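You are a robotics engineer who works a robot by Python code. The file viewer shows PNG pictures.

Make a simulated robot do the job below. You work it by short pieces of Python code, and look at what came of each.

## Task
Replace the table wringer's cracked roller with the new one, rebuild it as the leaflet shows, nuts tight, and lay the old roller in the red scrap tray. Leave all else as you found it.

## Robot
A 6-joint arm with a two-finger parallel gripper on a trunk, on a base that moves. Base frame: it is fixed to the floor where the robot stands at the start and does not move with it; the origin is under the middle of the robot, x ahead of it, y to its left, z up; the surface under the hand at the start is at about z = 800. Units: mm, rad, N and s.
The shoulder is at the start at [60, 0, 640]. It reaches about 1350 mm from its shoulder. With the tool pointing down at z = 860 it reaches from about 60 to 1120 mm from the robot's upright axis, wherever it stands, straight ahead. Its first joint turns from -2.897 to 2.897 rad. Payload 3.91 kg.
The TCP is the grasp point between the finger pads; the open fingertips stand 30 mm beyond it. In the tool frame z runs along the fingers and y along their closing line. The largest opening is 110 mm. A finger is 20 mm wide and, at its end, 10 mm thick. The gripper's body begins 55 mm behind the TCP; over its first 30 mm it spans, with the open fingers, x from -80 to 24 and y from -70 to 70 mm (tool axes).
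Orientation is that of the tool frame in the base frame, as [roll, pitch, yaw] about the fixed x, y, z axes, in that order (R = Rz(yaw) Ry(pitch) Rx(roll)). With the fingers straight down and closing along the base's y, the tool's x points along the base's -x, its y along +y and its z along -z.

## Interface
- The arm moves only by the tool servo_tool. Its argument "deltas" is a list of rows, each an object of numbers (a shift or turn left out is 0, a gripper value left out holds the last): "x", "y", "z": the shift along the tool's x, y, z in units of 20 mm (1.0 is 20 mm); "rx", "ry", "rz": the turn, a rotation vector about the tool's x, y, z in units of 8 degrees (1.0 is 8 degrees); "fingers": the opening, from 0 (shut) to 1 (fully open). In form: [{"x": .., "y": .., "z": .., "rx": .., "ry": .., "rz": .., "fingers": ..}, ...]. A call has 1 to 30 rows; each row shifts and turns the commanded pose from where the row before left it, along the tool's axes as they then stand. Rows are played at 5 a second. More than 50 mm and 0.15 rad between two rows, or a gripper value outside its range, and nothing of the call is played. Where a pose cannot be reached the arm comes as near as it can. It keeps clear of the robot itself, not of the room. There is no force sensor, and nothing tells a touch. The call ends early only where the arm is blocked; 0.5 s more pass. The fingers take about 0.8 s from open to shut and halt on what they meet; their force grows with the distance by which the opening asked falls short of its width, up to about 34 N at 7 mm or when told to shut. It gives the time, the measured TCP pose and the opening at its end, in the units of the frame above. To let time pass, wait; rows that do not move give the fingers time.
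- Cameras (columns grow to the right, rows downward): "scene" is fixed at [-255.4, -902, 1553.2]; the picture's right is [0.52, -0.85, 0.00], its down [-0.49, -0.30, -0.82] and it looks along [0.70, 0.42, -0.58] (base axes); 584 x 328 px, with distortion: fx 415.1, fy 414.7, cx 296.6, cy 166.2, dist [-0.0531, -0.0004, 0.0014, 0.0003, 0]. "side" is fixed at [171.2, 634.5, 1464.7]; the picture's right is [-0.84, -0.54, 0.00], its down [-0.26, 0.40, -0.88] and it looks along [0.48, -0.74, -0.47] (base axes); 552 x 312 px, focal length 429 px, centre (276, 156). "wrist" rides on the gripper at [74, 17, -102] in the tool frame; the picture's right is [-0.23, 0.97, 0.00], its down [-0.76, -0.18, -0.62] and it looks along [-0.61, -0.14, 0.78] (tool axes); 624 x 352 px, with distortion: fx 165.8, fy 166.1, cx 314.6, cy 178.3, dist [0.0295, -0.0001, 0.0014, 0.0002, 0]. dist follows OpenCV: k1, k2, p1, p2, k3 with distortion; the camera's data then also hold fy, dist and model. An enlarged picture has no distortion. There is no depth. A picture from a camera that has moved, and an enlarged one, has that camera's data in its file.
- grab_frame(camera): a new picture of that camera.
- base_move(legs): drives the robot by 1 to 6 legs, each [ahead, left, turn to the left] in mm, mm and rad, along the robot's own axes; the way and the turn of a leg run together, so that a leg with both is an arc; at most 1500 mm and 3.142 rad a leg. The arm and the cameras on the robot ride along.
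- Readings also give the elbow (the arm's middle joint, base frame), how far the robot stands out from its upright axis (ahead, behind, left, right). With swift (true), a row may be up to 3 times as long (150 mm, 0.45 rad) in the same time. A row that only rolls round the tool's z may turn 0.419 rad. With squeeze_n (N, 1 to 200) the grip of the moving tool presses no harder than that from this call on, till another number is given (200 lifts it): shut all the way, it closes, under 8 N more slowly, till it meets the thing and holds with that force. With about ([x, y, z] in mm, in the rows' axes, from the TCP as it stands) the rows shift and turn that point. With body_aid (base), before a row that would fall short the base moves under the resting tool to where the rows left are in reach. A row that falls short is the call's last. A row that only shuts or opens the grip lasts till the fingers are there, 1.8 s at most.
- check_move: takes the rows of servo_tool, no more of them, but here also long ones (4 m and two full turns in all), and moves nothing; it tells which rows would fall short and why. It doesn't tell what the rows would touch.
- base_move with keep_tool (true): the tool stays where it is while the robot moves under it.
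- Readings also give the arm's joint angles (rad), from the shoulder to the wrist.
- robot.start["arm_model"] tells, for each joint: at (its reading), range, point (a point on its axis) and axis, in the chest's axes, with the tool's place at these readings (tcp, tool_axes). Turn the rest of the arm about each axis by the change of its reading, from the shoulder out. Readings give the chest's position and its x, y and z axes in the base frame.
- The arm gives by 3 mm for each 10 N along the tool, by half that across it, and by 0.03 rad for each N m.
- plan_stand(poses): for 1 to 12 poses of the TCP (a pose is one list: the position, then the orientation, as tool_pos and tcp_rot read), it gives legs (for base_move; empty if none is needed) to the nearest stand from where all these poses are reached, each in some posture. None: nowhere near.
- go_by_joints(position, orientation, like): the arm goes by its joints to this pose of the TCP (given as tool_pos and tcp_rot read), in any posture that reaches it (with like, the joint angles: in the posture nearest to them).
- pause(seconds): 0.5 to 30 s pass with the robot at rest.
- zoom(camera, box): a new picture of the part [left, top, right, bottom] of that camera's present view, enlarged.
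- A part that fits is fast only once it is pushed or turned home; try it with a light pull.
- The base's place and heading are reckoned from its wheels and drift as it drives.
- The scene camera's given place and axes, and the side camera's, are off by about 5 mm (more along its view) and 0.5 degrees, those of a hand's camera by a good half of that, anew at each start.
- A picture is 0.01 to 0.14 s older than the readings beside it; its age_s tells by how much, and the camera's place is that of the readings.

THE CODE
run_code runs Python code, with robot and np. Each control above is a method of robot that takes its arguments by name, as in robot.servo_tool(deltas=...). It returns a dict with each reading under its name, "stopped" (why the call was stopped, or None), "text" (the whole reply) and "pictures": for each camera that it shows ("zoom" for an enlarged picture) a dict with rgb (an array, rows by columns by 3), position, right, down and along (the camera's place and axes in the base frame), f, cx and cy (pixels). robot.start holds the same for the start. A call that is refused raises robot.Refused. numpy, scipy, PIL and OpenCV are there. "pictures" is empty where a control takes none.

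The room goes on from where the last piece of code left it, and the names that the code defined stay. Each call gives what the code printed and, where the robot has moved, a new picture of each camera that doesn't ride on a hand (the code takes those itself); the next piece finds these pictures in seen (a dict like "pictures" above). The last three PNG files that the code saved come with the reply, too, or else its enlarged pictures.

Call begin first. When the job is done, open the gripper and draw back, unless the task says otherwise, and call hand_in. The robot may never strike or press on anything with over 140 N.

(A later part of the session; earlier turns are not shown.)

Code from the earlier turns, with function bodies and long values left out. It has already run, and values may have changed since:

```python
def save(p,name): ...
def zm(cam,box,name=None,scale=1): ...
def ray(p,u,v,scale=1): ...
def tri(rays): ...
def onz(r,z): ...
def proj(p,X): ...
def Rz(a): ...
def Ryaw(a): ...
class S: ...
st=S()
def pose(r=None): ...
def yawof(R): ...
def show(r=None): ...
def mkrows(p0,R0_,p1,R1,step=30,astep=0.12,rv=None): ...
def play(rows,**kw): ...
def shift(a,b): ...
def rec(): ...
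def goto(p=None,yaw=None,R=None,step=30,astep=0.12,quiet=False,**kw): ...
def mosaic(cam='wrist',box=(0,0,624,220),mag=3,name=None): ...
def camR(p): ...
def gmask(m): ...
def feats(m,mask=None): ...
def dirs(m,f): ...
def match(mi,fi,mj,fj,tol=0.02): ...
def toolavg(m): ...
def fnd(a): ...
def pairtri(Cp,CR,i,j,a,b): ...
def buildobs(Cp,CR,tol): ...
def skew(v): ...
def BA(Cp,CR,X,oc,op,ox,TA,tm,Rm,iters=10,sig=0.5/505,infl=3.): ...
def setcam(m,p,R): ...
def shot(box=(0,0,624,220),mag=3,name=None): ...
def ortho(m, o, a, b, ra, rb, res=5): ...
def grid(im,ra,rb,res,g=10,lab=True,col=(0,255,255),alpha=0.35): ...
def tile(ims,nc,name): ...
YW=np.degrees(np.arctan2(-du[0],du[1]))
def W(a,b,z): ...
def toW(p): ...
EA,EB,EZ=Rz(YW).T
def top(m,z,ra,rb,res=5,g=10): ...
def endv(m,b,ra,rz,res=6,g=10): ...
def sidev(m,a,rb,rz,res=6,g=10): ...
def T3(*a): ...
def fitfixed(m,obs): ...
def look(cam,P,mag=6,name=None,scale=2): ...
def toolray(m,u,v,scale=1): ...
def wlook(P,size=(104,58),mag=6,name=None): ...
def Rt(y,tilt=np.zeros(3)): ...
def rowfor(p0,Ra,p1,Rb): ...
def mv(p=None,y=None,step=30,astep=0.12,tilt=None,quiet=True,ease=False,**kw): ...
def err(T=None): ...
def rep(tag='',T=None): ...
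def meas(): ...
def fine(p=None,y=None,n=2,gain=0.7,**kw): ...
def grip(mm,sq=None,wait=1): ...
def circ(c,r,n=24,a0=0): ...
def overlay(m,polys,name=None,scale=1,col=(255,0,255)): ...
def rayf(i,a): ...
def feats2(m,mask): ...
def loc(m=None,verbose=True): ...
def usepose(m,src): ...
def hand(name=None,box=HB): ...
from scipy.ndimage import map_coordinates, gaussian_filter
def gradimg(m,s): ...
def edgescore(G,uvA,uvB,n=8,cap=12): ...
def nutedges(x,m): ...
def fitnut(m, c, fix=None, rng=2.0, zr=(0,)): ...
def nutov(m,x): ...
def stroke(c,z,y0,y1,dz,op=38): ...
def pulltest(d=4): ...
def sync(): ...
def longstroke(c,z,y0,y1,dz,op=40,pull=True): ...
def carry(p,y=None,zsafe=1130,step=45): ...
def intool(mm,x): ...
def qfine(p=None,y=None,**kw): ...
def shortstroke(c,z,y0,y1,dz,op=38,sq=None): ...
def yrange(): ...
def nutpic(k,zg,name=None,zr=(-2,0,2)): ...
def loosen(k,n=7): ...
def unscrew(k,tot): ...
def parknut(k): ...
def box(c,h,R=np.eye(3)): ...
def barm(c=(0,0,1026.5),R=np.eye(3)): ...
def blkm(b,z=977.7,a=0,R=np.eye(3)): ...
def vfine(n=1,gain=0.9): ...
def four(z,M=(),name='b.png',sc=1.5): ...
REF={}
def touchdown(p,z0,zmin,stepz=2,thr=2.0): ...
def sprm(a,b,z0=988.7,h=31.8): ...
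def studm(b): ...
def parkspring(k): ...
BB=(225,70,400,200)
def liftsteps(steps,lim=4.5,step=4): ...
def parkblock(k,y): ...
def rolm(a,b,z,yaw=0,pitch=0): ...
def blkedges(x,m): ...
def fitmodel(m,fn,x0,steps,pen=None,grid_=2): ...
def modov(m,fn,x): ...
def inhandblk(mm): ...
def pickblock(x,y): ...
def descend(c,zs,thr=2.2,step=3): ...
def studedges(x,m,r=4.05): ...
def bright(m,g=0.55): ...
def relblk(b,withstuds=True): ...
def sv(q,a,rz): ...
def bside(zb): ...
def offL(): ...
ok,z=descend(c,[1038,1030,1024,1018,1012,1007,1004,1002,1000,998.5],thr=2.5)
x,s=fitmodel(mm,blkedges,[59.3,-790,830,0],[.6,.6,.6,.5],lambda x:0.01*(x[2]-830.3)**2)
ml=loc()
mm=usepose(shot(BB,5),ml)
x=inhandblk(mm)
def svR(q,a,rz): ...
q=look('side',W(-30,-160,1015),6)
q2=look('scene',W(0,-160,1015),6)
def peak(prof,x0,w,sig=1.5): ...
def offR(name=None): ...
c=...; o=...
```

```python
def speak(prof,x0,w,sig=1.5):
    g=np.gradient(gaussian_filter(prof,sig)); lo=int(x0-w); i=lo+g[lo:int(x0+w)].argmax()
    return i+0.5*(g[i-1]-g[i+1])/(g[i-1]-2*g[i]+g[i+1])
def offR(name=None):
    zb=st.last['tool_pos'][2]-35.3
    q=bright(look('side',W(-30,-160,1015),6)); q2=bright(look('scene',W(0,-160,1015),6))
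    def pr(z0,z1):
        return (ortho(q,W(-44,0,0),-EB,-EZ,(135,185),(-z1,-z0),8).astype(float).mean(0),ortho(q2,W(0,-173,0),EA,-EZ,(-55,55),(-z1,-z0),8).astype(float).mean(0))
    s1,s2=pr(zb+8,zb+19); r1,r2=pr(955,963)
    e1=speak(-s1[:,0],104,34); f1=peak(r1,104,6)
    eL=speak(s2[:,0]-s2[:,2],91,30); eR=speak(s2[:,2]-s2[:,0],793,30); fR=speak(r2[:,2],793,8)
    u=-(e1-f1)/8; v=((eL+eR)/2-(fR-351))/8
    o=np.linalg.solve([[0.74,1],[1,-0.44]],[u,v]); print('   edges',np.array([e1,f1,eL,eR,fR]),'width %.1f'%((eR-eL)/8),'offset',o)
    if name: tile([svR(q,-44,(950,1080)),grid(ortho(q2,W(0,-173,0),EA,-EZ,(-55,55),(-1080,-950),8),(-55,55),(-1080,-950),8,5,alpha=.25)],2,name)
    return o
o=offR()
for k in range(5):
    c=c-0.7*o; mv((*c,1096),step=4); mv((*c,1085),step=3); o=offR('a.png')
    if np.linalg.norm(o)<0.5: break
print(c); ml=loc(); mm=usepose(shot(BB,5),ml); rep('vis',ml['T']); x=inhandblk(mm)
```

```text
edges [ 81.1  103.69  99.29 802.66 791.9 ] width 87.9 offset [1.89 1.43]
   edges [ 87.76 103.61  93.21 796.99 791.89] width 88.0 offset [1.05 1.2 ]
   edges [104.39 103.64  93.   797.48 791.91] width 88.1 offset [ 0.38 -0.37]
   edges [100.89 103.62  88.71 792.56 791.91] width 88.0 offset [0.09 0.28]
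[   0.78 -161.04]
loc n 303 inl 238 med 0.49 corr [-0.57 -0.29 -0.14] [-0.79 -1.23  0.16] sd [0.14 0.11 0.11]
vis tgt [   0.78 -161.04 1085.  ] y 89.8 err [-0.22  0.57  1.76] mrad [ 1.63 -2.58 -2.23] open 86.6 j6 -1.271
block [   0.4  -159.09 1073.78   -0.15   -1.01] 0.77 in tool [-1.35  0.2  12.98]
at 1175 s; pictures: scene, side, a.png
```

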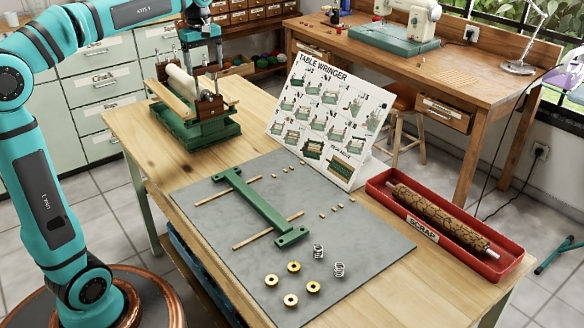

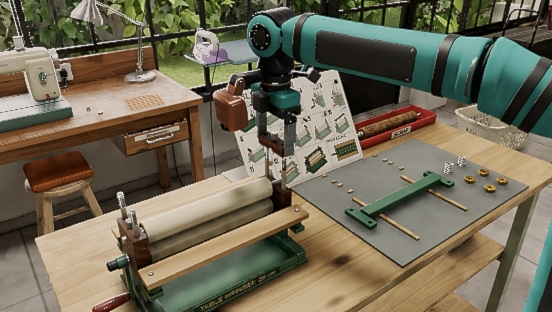

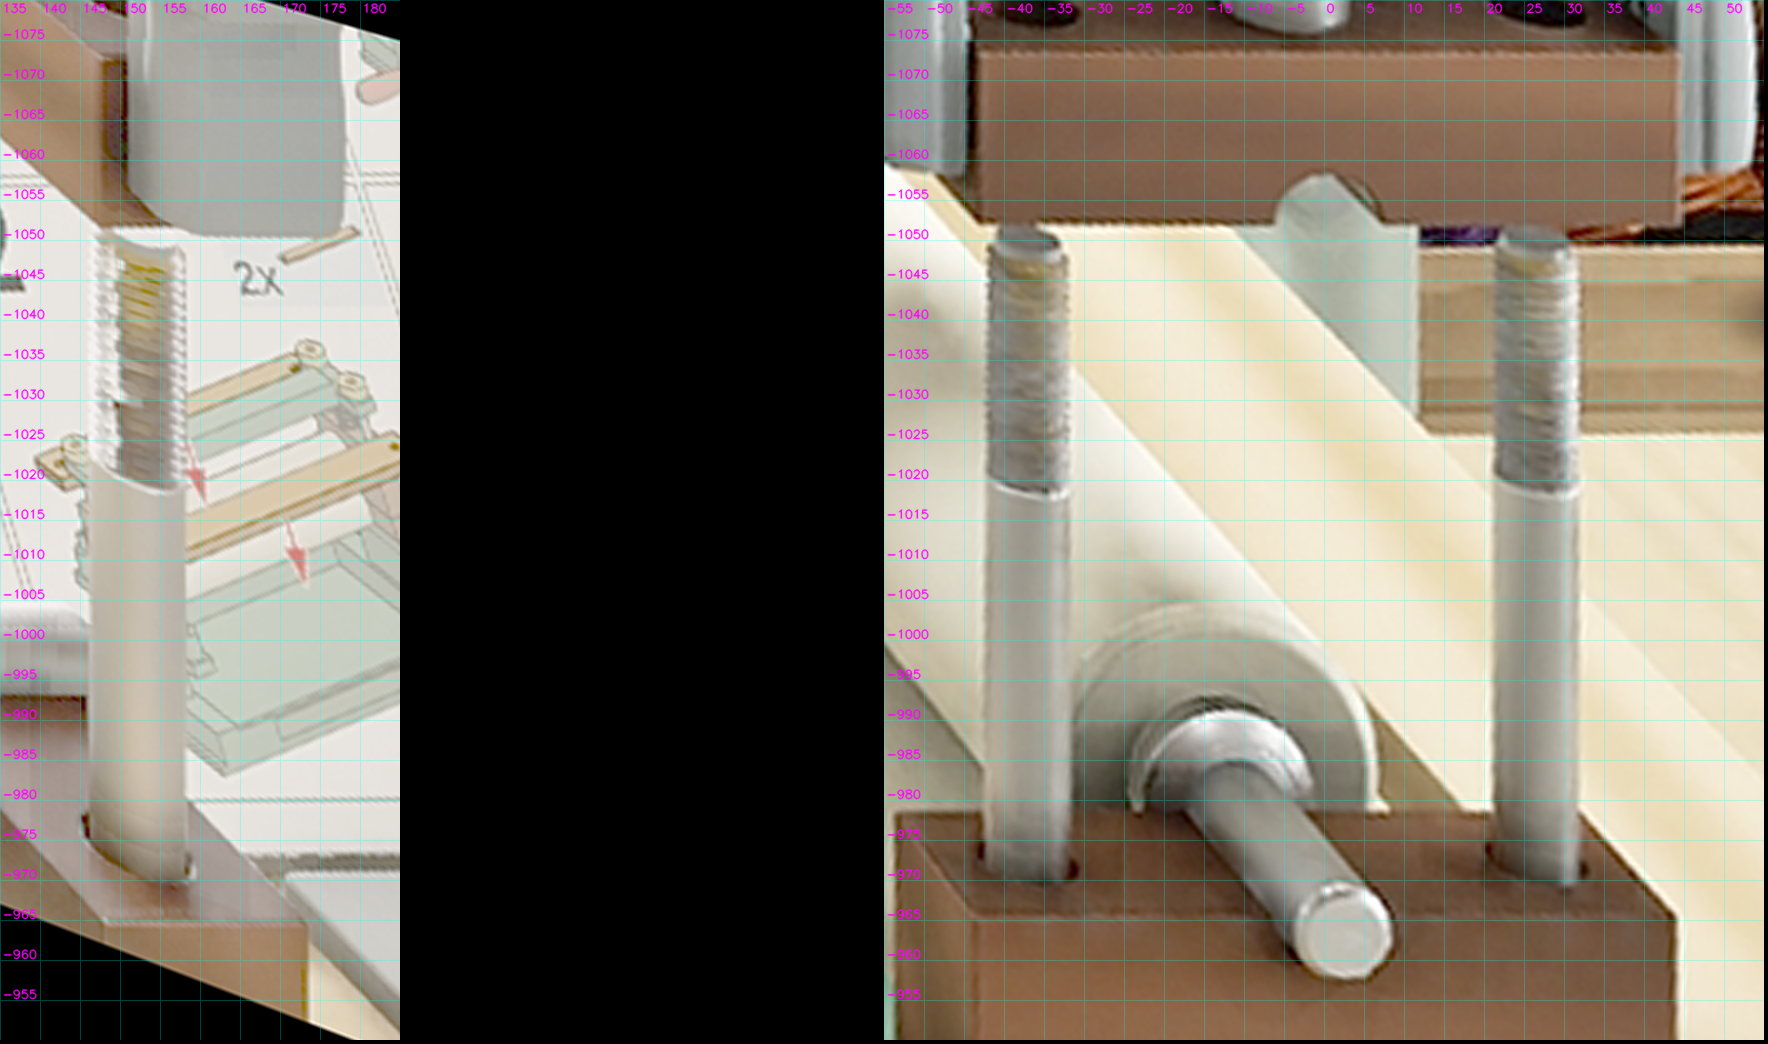

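```python
ok,z=descend(c,[1081,1078,1075,1071,1062,1051]); print(ok,z)
if ok:
    o=offR()
    for k in range(5):
        if np.linalg.norm(o)<0.4: break
        c=c-0.7*o; mv((*c,1060),step=4); mv((*c,1051),step=3); o=offR()
    ok,z=descend(c,[1048,1046,1043,1036,1028,1020,1012,1006,1003,1001,999,997.5],thr=2.5); print(ok,z)
mm=shot(BB,5); tile([REF['blkR']['rgb'],mm['rgb']],2,'a.png'); overlay(look('scene',W(0,-160,1000),6),blkm(-160),'b.png',2);
```

```text
z 1081.0 lag 0.5 xy [-0.02  0.13] rot [ 1.9  -0.66 -1.86] open 86.6
  z 1078.0 lag -1.6 xy [0.03 0.25] rot [ 2.16 -0.88 -2.73] open 86.6
  z 1075.0 lag 0.2 xy [-0.59 -0.48] rot [ 3.03 -1.36 -1.78] open 86.6
  z 1071.0 lag 0.0 xy [0.43 0.63] rot [ 2.51 -1.12 -2.59] open 86.6
  z 1062.0 lag 0.9 xy [-0.19 -0.11] rot [ 3.09 -1.15 -2.32] open 86.6
  z 1051.0 lag -0.1 xy [ 0.06 -0.18] rot [ 3.06 -1.16 -2.54] open 86.6
True 1052.8231146266726
   edges [102.45 103.68  88.78 793.14 791.89] width 88.0 offset [0.06 0.11]
  z 1048.0 lag 0.8 xy [-0.7   0.01] rot [ 3.25 -1.54 -2.28] open 86.6
  z 1046.0 lag 1.3 xy [-0.01 -1.07] rot [ 3.45 -1.09 -1.1 ] open 86.6
  z 1043.0 lag 1.5 xy [-0.29  0.14] rot [ 3.43 -0.81 -2.57] open 86.6
  z 1036.0 lag 0.9 xy [-0.74  1.25] rot [ 0.76  0.13 -1.97] open 86.6
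  z 1028.0 lag 0.9 xy [-0.28  0.18] rot [ 3.59  0.82 -2.38] open 86.6
  z 1020.0 lag 1.7 xy [-0.51  0.1 ] rot [ 2.71 -0.32 -1.5 ] open 86.6
  z 1012.0 lag 1.0 xy [0.24 0.35] rot [ 3.03 -0.88 -1.48] open 86.6
  z 1006.0 lag -0.3 xy [0.01 0.69] rot [ 3.8  -1.23 -2.62] open 86.6
  z 1003.0 lag -0.2 xy [-0.51  0.71] rot [ 0.58 -0.87 -2.63] open 86.6
  z 1001.0 lag 1.3 xy [-0.1   0.52] rot [ 1.18  0.68 -1.84] open 86.6
  z 999.0 lag 1.1 xy [0.41 1.02] rot [ 0.96  0.65 -2.25] open 86.6
  z 997.5 lag 2.5 xy [0.38 1.04] rot [ 1.13 -0.87 -2.26] open 86.6
False 1001.8495309360652
at 1189 s; pictures: scene, side, a.png, b.png
```

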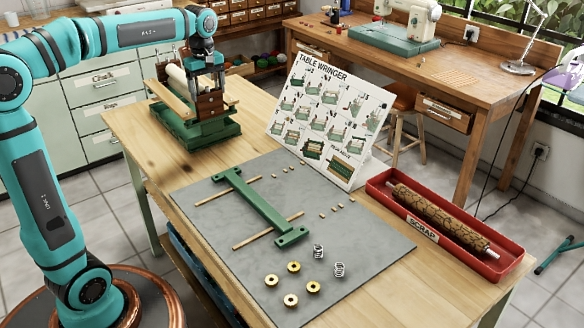

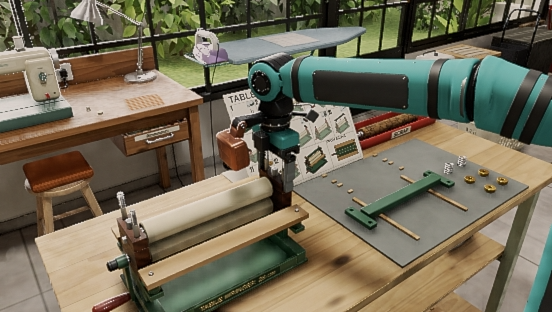

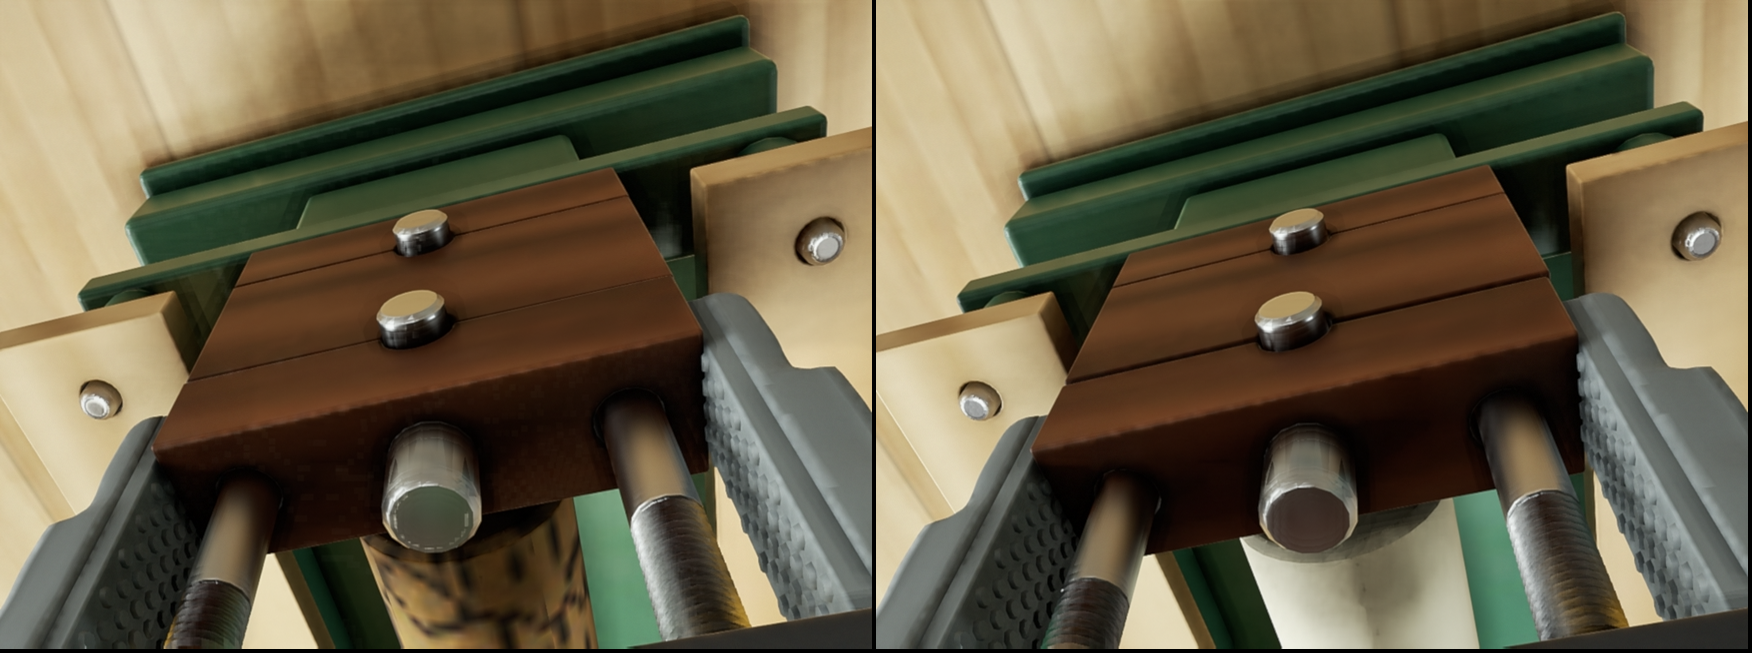

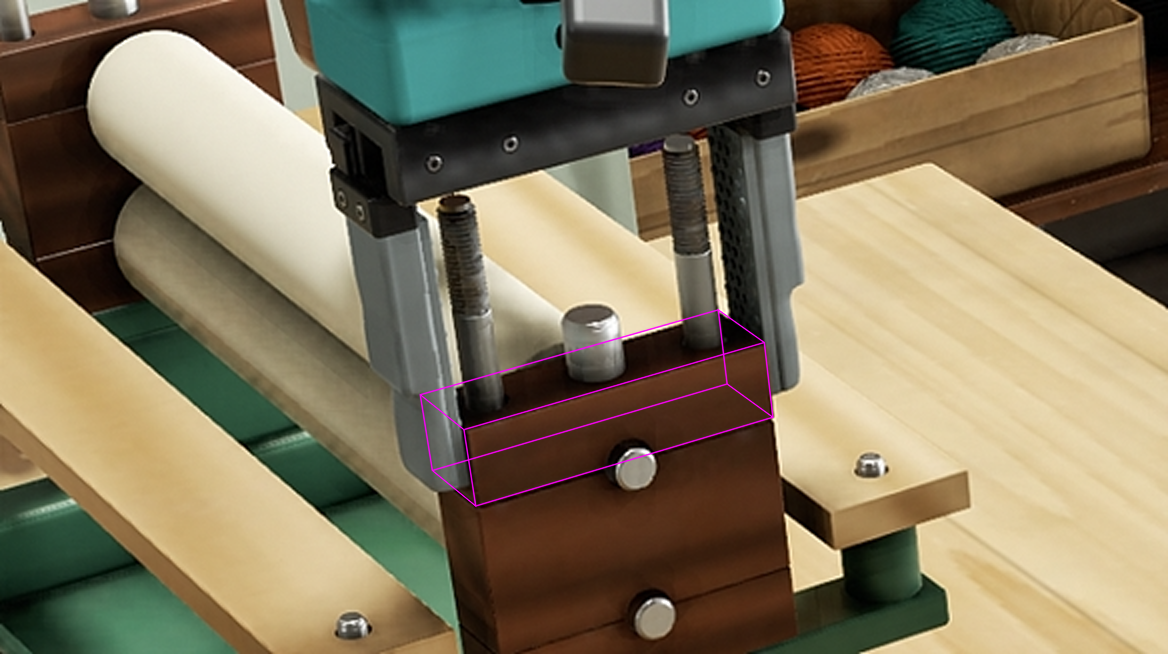

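```python
mv((*c,999.5),step=2); grip(92); grip(104); sync()
mm=shot(BB,5); tile([REF['blkR']['rgb'],mm['rgb']],2,'a.png')
mv((0,-160,1090),step=12); overlay(look('scene',W(0,-160,1000),6),blkm(-160),'b.png',2)
grip(38); carry((-48,-840.5,885),0); fine(n=2)
mm=hand(); REF['sprLpark']=mm
im=overlay(mm,sprm(-48,-840.5,808))
fine(None,90,n=1); m2=hand(); tile([im,overlay(m2,sprm(-48,-840.5,808))],2,'c.png')
```

```text
fine tgt [ -48.  -840.5  885. ] y 0.0 err [0.38 0.66 0.73] mrad [ 2.91 -0.05 -1.87] open 37.9 j6 -0.82
fine tgt [ -48.  -840.5  885. ] y 90.0 err [0.87 0.56 1.  ] mrad [-0.06 -0.59 -2.89] open 37.9 j6 -2.389
at 1209 s; pictures: scene, side, a.png, b.png, c.png
```

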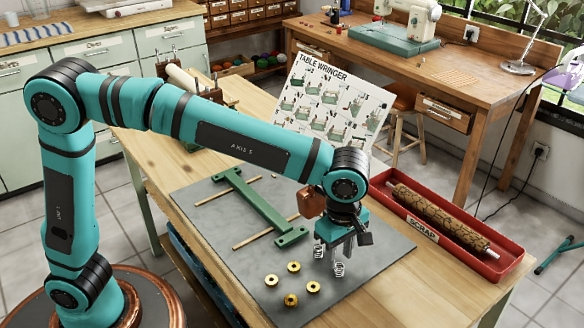

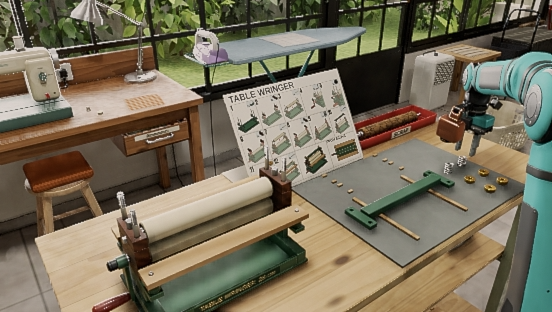

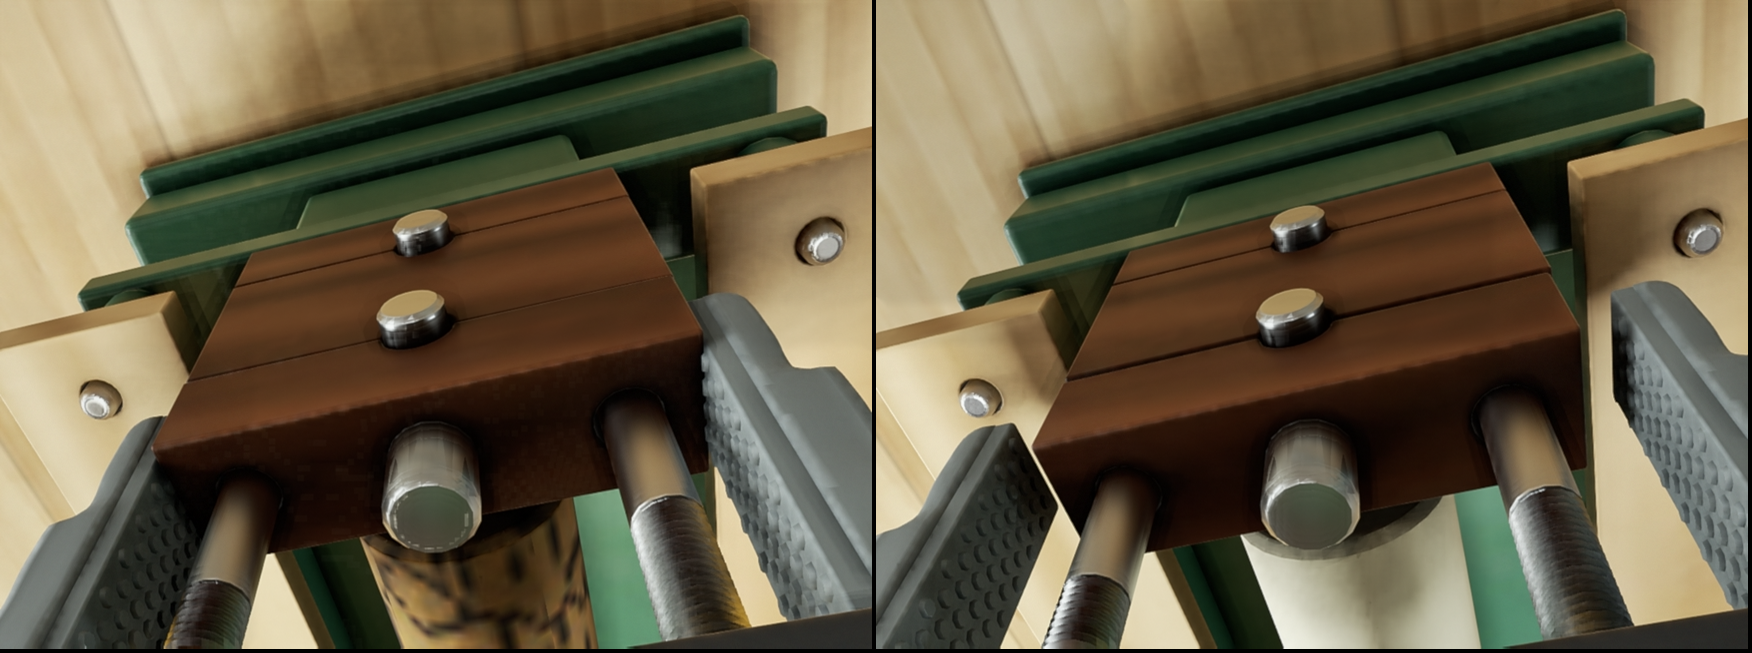

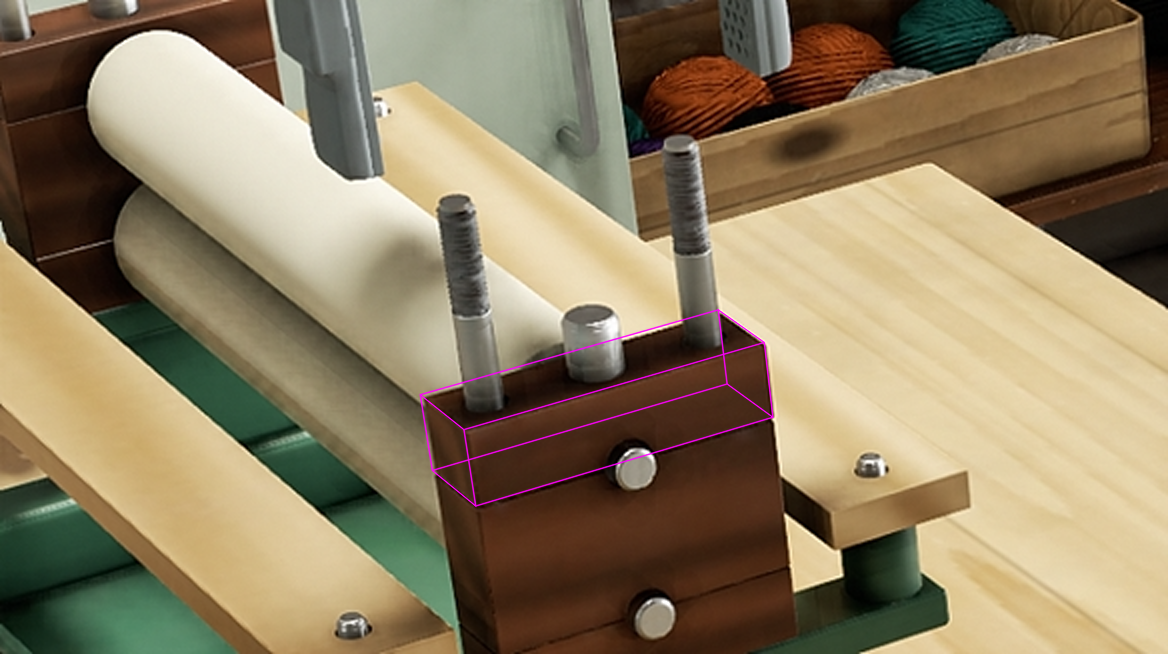

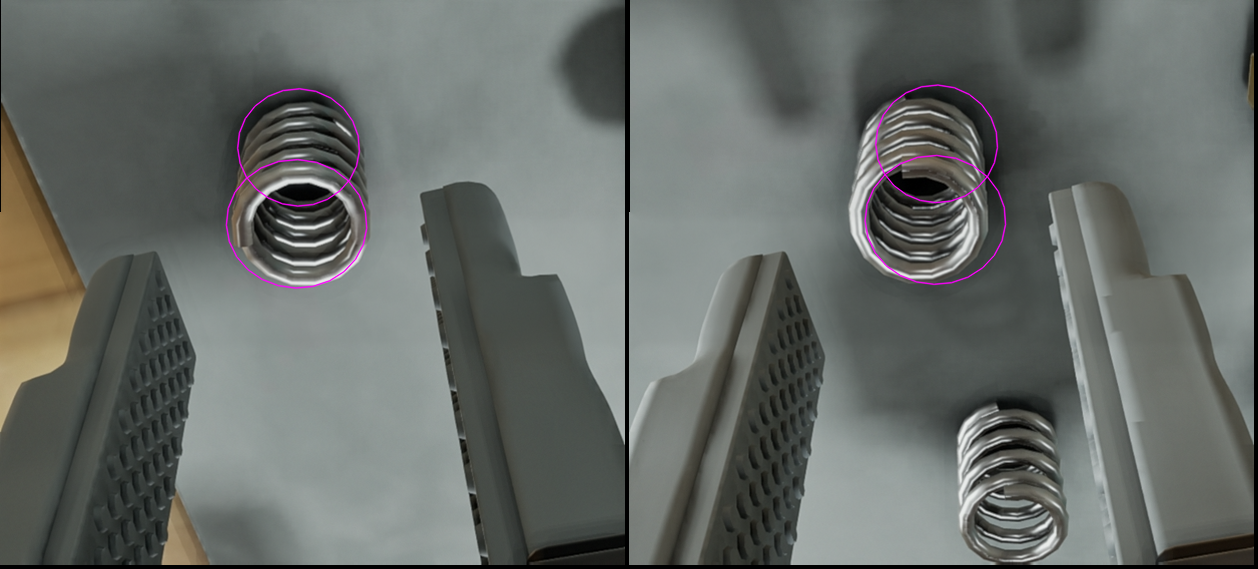

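```python
def pickspring(a,b):
    fine((a,b,880),0,n=1); fine((a,b,850.5),n=1,step=8)
    print(grip(0,sq=20,wait=2)); rep(); liftsteps((8,25),step=8); return hand()
def cylview(P,rz,ps=None,hw=22,res=10):
    out=[]
    for cam in('scene','side'):
        q=look(cam,W(*P),6); d=W(*P)-q['position']; d[2]=0; d/=np.linalg.norm(d); r=np.cross(d,EZ)
        out.append(grid(ortho(bright(q,.7),W(P[0],P[1],0),r,-EZ,(-hw,hw),(-rz[1],-rz[0]),res),(-hw,hw),(-rz[1],-rz[0]),res,5,alpha=.25)); print(cam,'right =',(r@Rz(YW))[:2])
    return out
mm=pickspring(-45.5,-840.2)
carry((0,160,1085),0,zsafe=1130); fine(n=2); mv((0,160,1058),step=8); fine((0,160,1050),n=1,step=4)
ml=loc(); rep('vis',ml['T']); m2=usepose(hand(),ml)
tile([REF['sprL']['rgb'],m2['rgb']],2,'a.png'); tile(cylview((0,160,1010),(980,1045)),2,'b.png')
```

```text
fine tgt [ -45.5 -840.2  880. ] y 0.0 err [ 0.63  0.19 -0.14] mrad [-2.69 -2.39  4.45] open 37.9 j6 -0.822
fine tgt [ -45.5 -840.2  850.5] y 0.0 err [ 0.19  0.49 -0.77] mrad [-2.35 -0.19 -2.57] open 37.9 j6 -0.813
22.2
 tgt [ -45.5 -840.2  850.5] y 0.0 err [ 0.96 -0.77 -1.  ] mrad [ 1.6   3.   -3.37] open 22.2 j6 -0.813
 tgt [ -45.5 -840.2  858.5] y 0.0 err [ 1.37 -0.18 -1.4 ] mrad [-0.59  3.   -3.36] open 22.2 j6 -0.812
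 tgt [ -45.5 -840.2  883.5] y 0.0 err [ 0.57 -0.06  0.  ] mrad [-0.59  3.   -3.36] open 22.2 j6 -0.812
fine tgt [   0.  160. 1085.] y 0.0 err [ 0.59 -0.18  0.54] mrad [-3.08  0.99 -3.02] open 22.2 j6 0.74
fine tgt [   0.  160. 1050.] y 0.0 err [ 0.53 -1.98  0.65] mrad [ 3.19 -4.76  3.58] open 22.2 j6 0.731
loc n 69 inl 52 med 0.56 corr [ 0.23  0.58 -0.29] [-0.54  1.3   0.38] sd [0.22 0.23 0.21]
vis tgt [   0.  160. 1050.] y 0.0 err [ 0.76 -1.4   0.36] mrad [ 2.65 -3.46  3.96] open 22.2 j6 0.731
scene right = [ 0.95 -0.32]
side right = [-0.22 -0.98]
at 1234 s; pictures: scene, side, a.png, b.png
```

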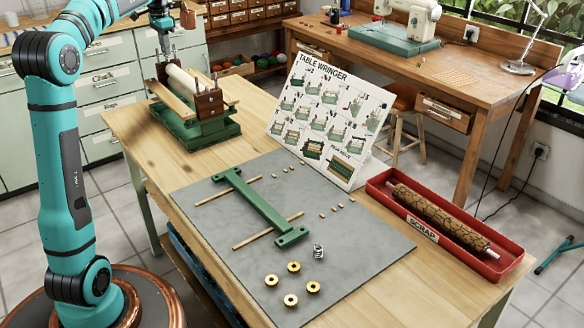

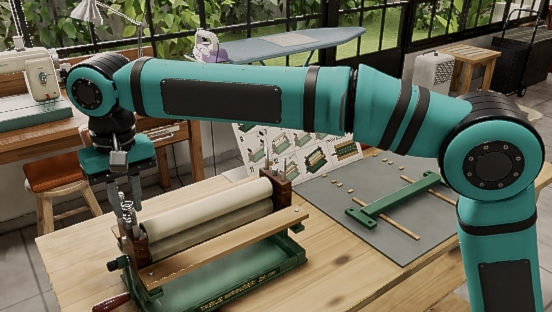

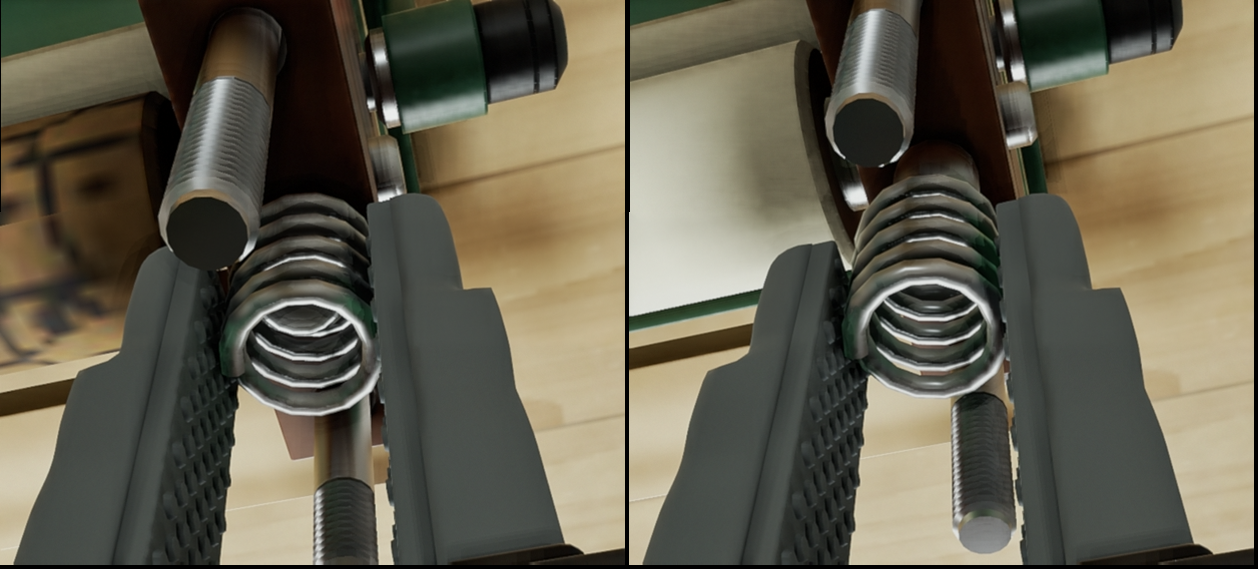

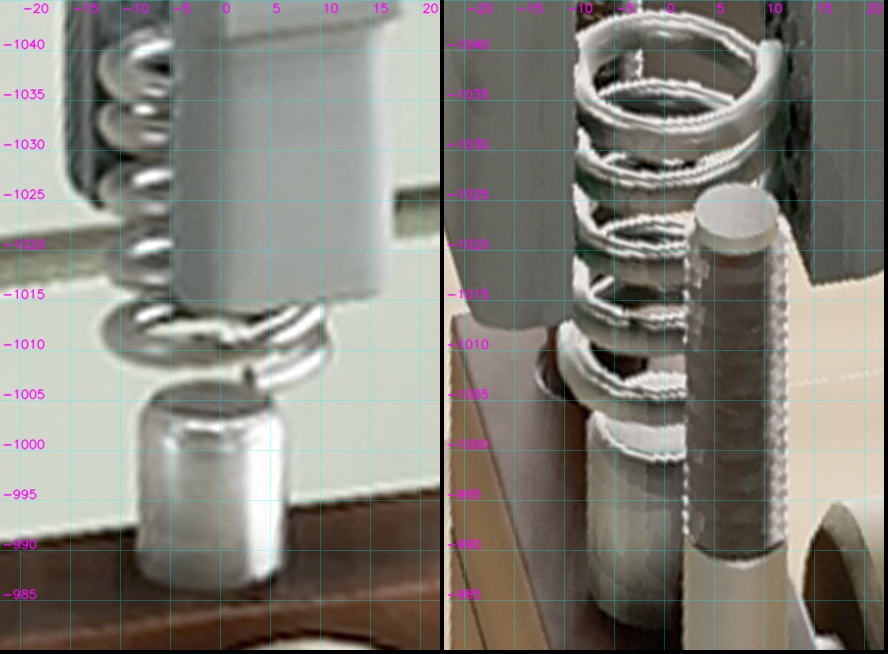

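```python
c=np.array([-0.1,161.0]); mv((*c,1058),step=4); mv((*c,1048),step=3); ml=loc(); rep('vis',ml['T']); tile(cylview((0,160,1010),(980,1045)),2,'b.png')
```

```text
loc n 65 inl 44 med 0.64 corr [0.23 0.47 0.03] [-0.05 -0.2  -0.86] sd [0.23 0.26 0.21]
vis tgt [  -0.1  161.  1048. ] y 0.0 err [ 0.43 -0.48 -0.15] mrad [ 3.55 -4.33  6.23] open 22.2 j6 0.731
scene right = [ 0.95 -0.32]
side right = [-0.22 -0.98]
at 1237 s; pictures: scene, side, b.png
```

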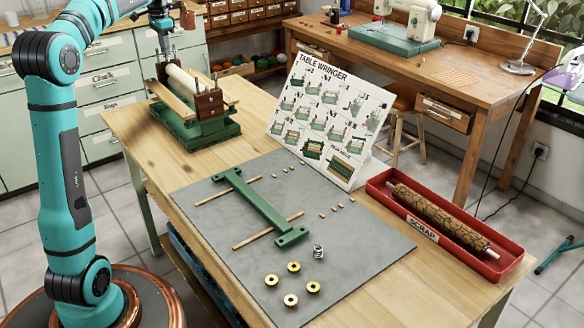

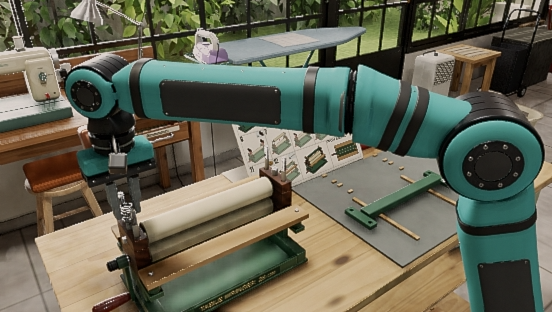

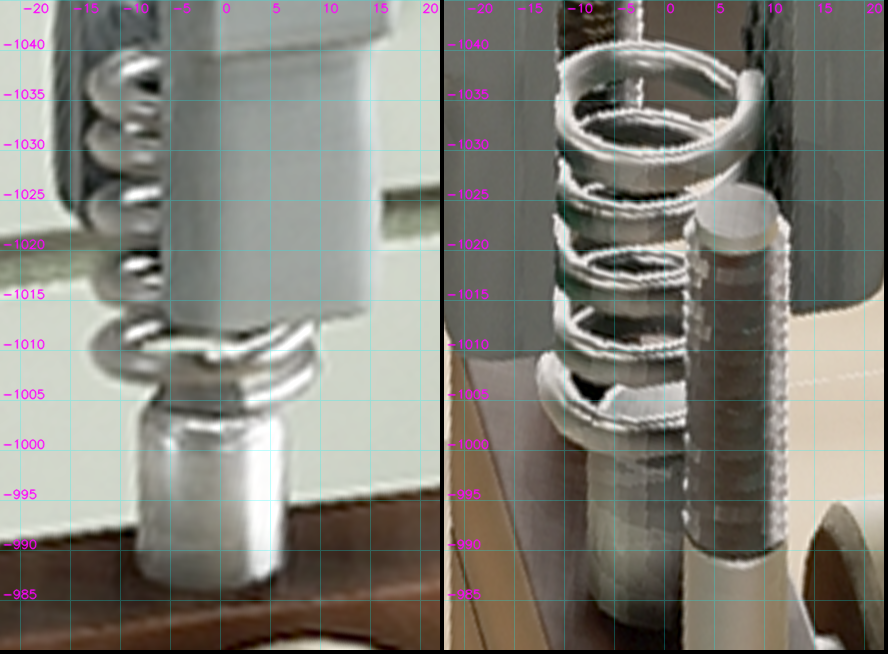

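```python
c=np.array([0.25,160.1]); mv((*c,1058),step=4); mv((*c,1048),step=3); rep('',meas()); tile(cylview((0,160,1010),(980,1045)),2,'b.png')
```

```text
tgt [   0.25  160.1  1048.  ] y 0.0 err [ 0.8  -0.45  0.19] mrad [ 3.43 -3.21  6.2 ] open 22.2 j6 0.73
scene right = [ 0.95 -0.32]
side right = [-0.22 -0.98]
at 1239 s; pictures: scene, side, b.png
```

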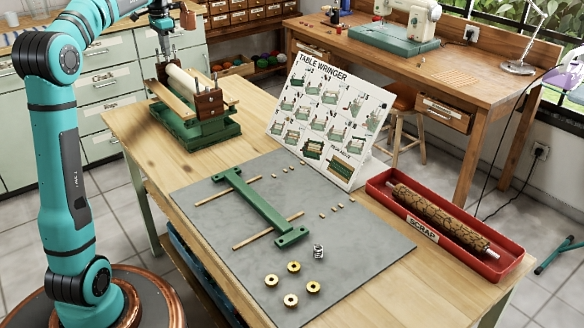

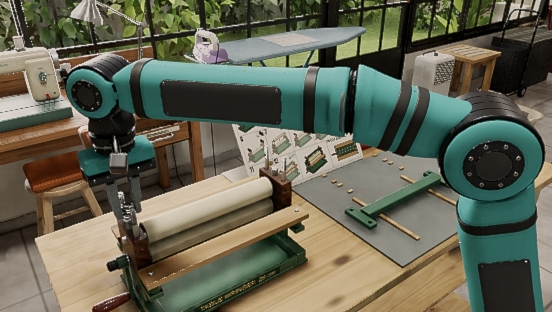

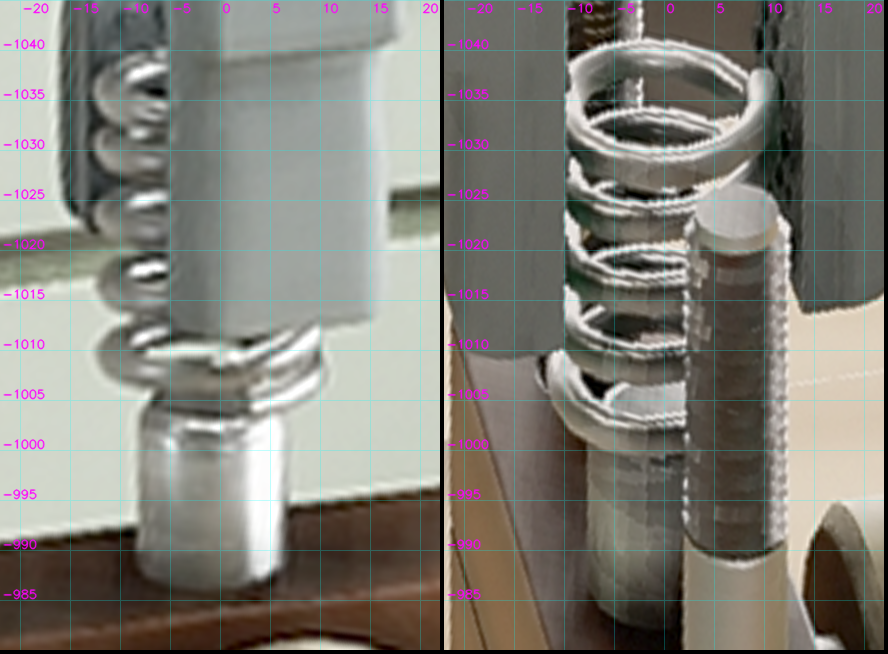

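```python
ok,z=descend(c,[1046,1044,1042,1039,1036,1033,1031,1029.5,1028],thr=1.9); print(ok,z)
tile(cylview((0,160,1010),(980,1045)),2,'b.png'); tile([REF['sprL']['rgb'],hand()['rgb']],2,'a.png')
```

```text
z 1046.0 lag -0.1 xy [ 0.14 -0.82] rot [ 3.95 -4.92  6.3 ] open 22.2
  z 1044.0 lag 0.9 xy [ 0.3  -1.95] rot [ 3.75 -4.67  6.26] open 22.2
  z 1042.0 lag -0.1 xy [1.03 0.43] rot [ 3.99 -4.13  5.23] open 22.2
  z 1039.0 lag -0.3 xy [ 1.04 -0.03] rot [ 3.55 -4.41  6.92] open 22.2
  z 1036.0 lag -0.8 xy [ 0.46 -0.36] rot [ 3.51 -4.71  5.61] open 22.2
  z 1033.0 lag -0.9 xy [ 0.8  -1.71] rot [ 3.15 -3.09  5.79] open 22.2
  z 1031.0 lag -0.2 xy [ 0.49 -1.54] rot [ 4.56 -4.75  6.96] open 22.2
  z 1029.5 lag 0.3 xy [ 0.03 -1.43] rot [ 3.83 -4.75  5.49] open 22.2
  z 1028.0 lag 1.8 xy [ 0.01 -1.45] rot [ 2.49 -4.69  5.52] open 22.2
True 1029.9518449501838
scene right = [ 0.95 -0.32]
side right = [-0.22 -0.98]
at 1244 s; pictures: scene, side, b.png, a.png
```

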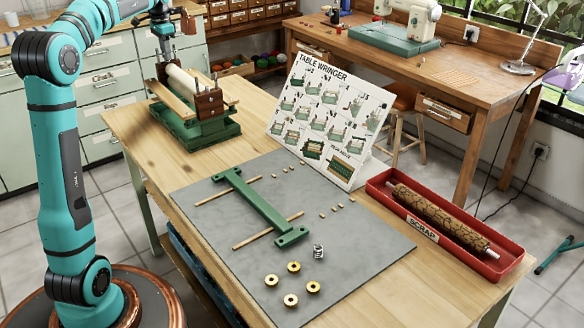

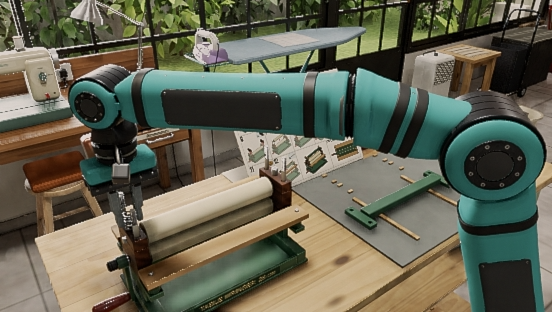

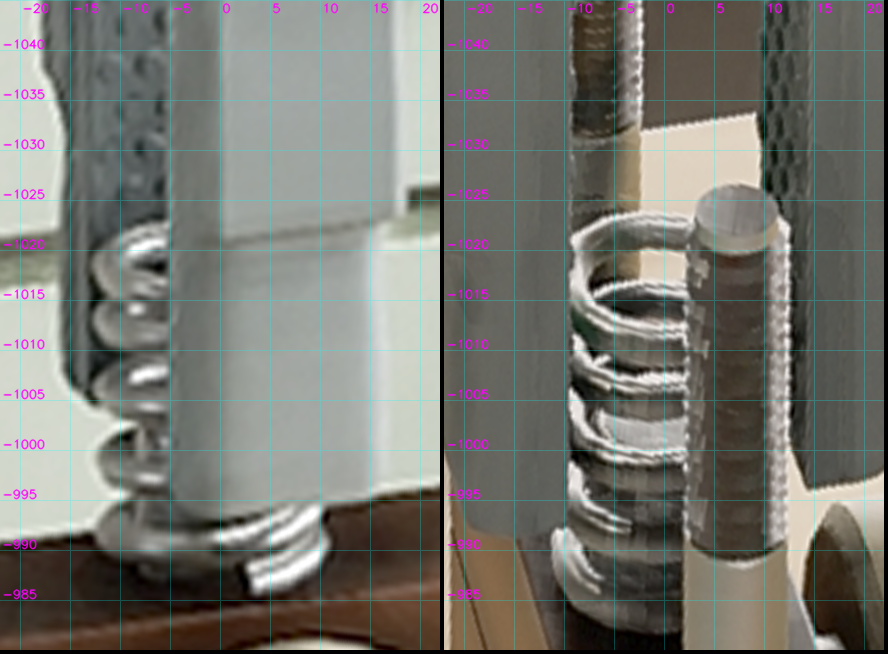

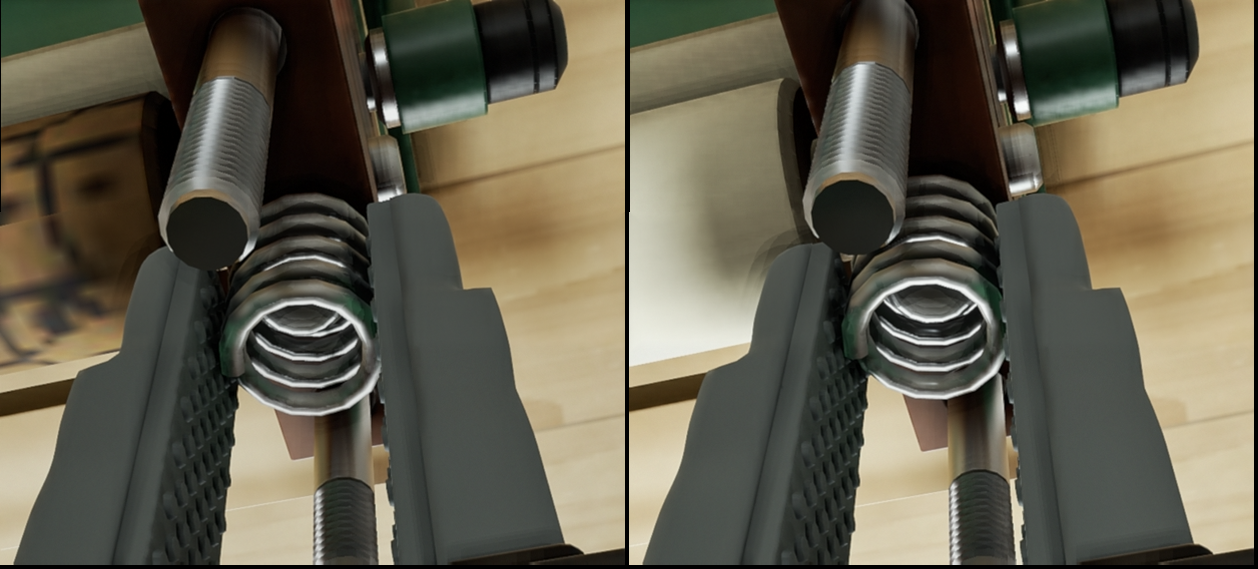

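```python
mv((*c,1029),step=2); grip(27); grip(36); sync(); mv((0,160,1090),step=12)
look('side',W(0,160,1005),6,'b.png')
carry((-48,-769.8,885),90); fine(n=2); m2=hand()
fine(None,0,n=1); mm=hand(); tile([overlay(mm,sprm(-48,-769.8,808)),overlay(m2,sprm(-48,-769.8,808))],2,'c.png')
```

```text
fine tgt [ -48.  -769.8  885. ] y 90.0 err [ 1.2  -0.4   1.07] mrad [-2.11  0.39 -2.92] open 36.0 j6 -2.314
fine tgt [ -48.  -769.8  885. ] y 0.0 err [ 0.43 -1.48  0.93] mrad [ 2.81 -4.32 -3.22] open 36.0 j6 -0.749
at 1266 s; pictures: scene, side, b.png, c.png
```

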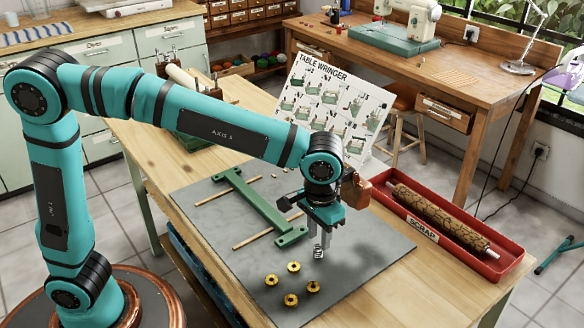

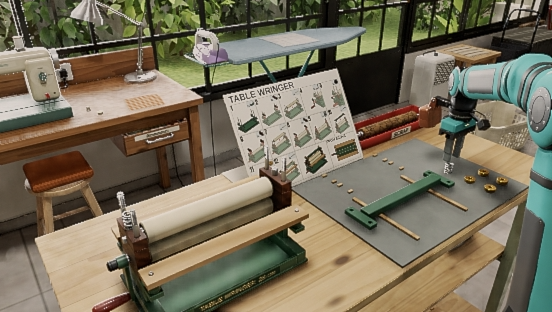

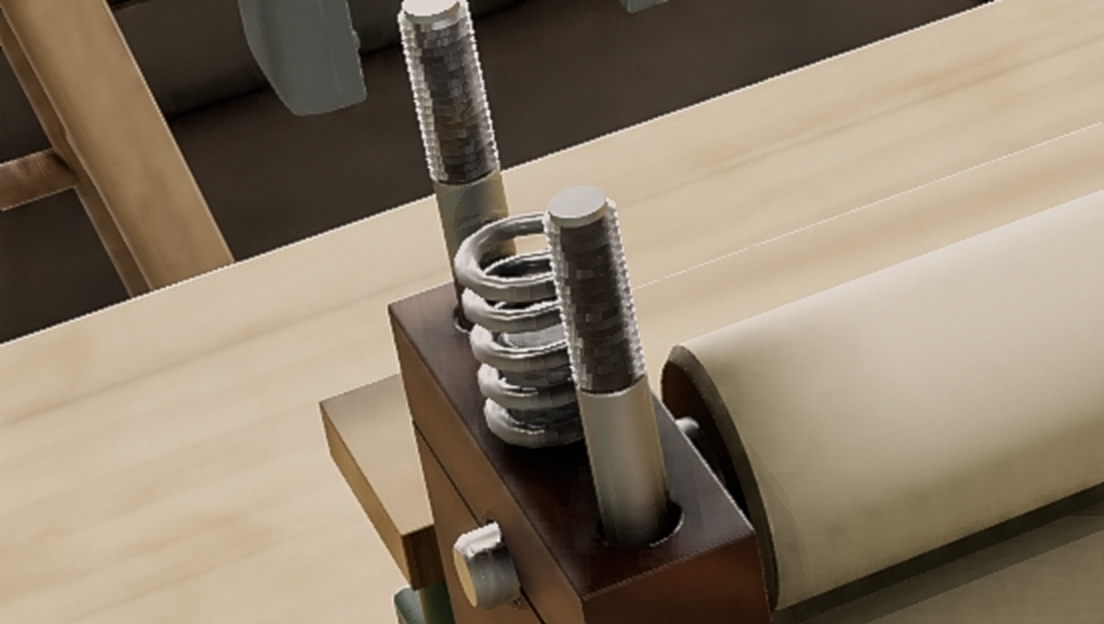

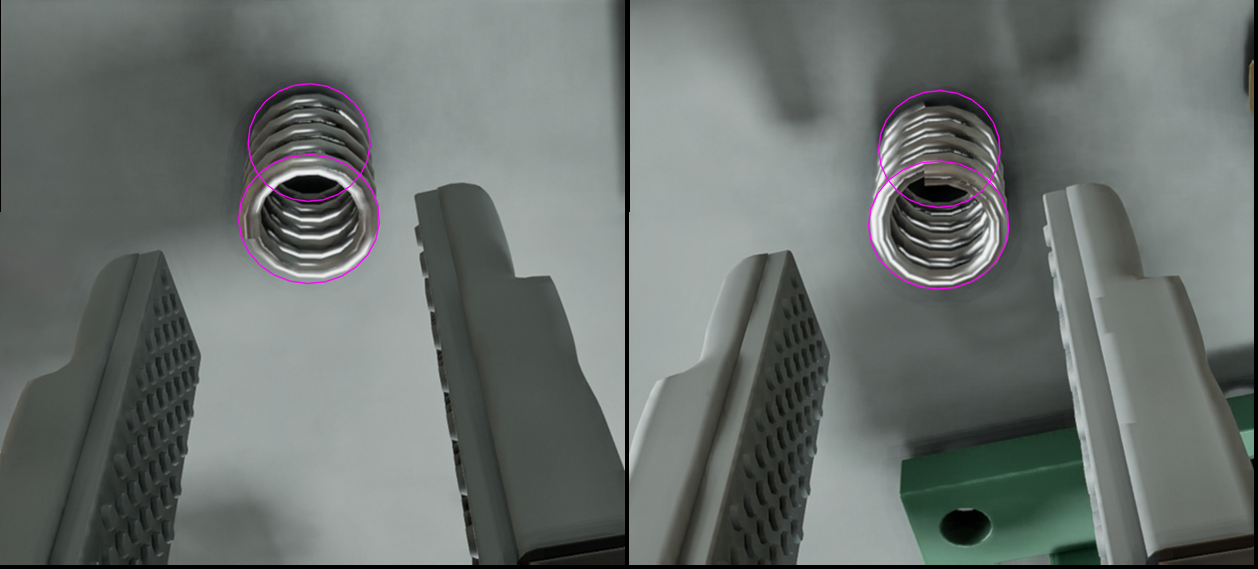

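```python
mm=pickspring(-47.8,-769.7)
carry((0,-160,1085),0,zsafe=1130); fine(n=2); fine((0,-160,1058),n=1,step=8); mv((0,-160,1049),step=3)
ml=loc(); rep('vis',ml['T']); m2=usepose(hand(),ml)
tile([REF['sprR']['rgb'],m2['rgb']],2,'a.png'); tile(cylview((0,-160,1010),(980,1045)),2,'b.png')
```

```text
fine tgt [ -47.8 -769.7  880. ] y 0.0 err [-0.05 -1.12  0.37] mrad [ 2.96 -2.6  -1.67] open 36.0 j6 -0.749
fine tgt [ -47.8 -769.7  850.5] y 0.0 err [0.4  0.3  0.53] mrad [ 3.18 -1.69 -2.62] open 36.0 j6 -0.749
22.4
 tgt [ -47.8 -769.7  850.5] y 0.0 err [ 0.77 -0.56 -0.8 ] mrad [-4.59  0.01 -2.37] open 22.4 j6 -0.744
 tgt [ -47.8 -769.7  858.5] y 0.0 err [-0.35  0.39  0.7 ] mrad [-4.6  -1.99 -2.37] open 22.4 j6 -0.744
 tgt [ -47.8 -769.7  883.5] y 0.0 err [ 0.08 -0.73 -1.2 ] mrad [-4.59  0.01 -2.37] open 22.4 j6 -0.744
fine tgt [  -0. -160. 1085.] y 0.0 err [-1.33 -1.12  0.22] mrad [6.84 1.88 6.51] open 22.4 j6 0.286
fine tgt [  -0. -160. 1058.] y 0.0 err [ 0.11  0.23 -0.63] mrad [ 0.06 -4.75 -0.74] open 22.4 j6 0.297
loc n 113 inl 88 med 0.52 corr [-0.43  0.17  0.6 ] [0.12 0.36 1.51] sd [0.15 0.14 0.2 ]
vis tgt [  -0. -160. 1049.] y 0.0 err [-0.65 -0.42 -0.81] mrad [ 0.9  -0.7   0.85] open 22.4 j6 0.295
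scene right = [ 0.92 -0.4 ]
side right = [-0.58 -0.81]
at 1286 s; pictures: scene, side, a.png, b.png
```

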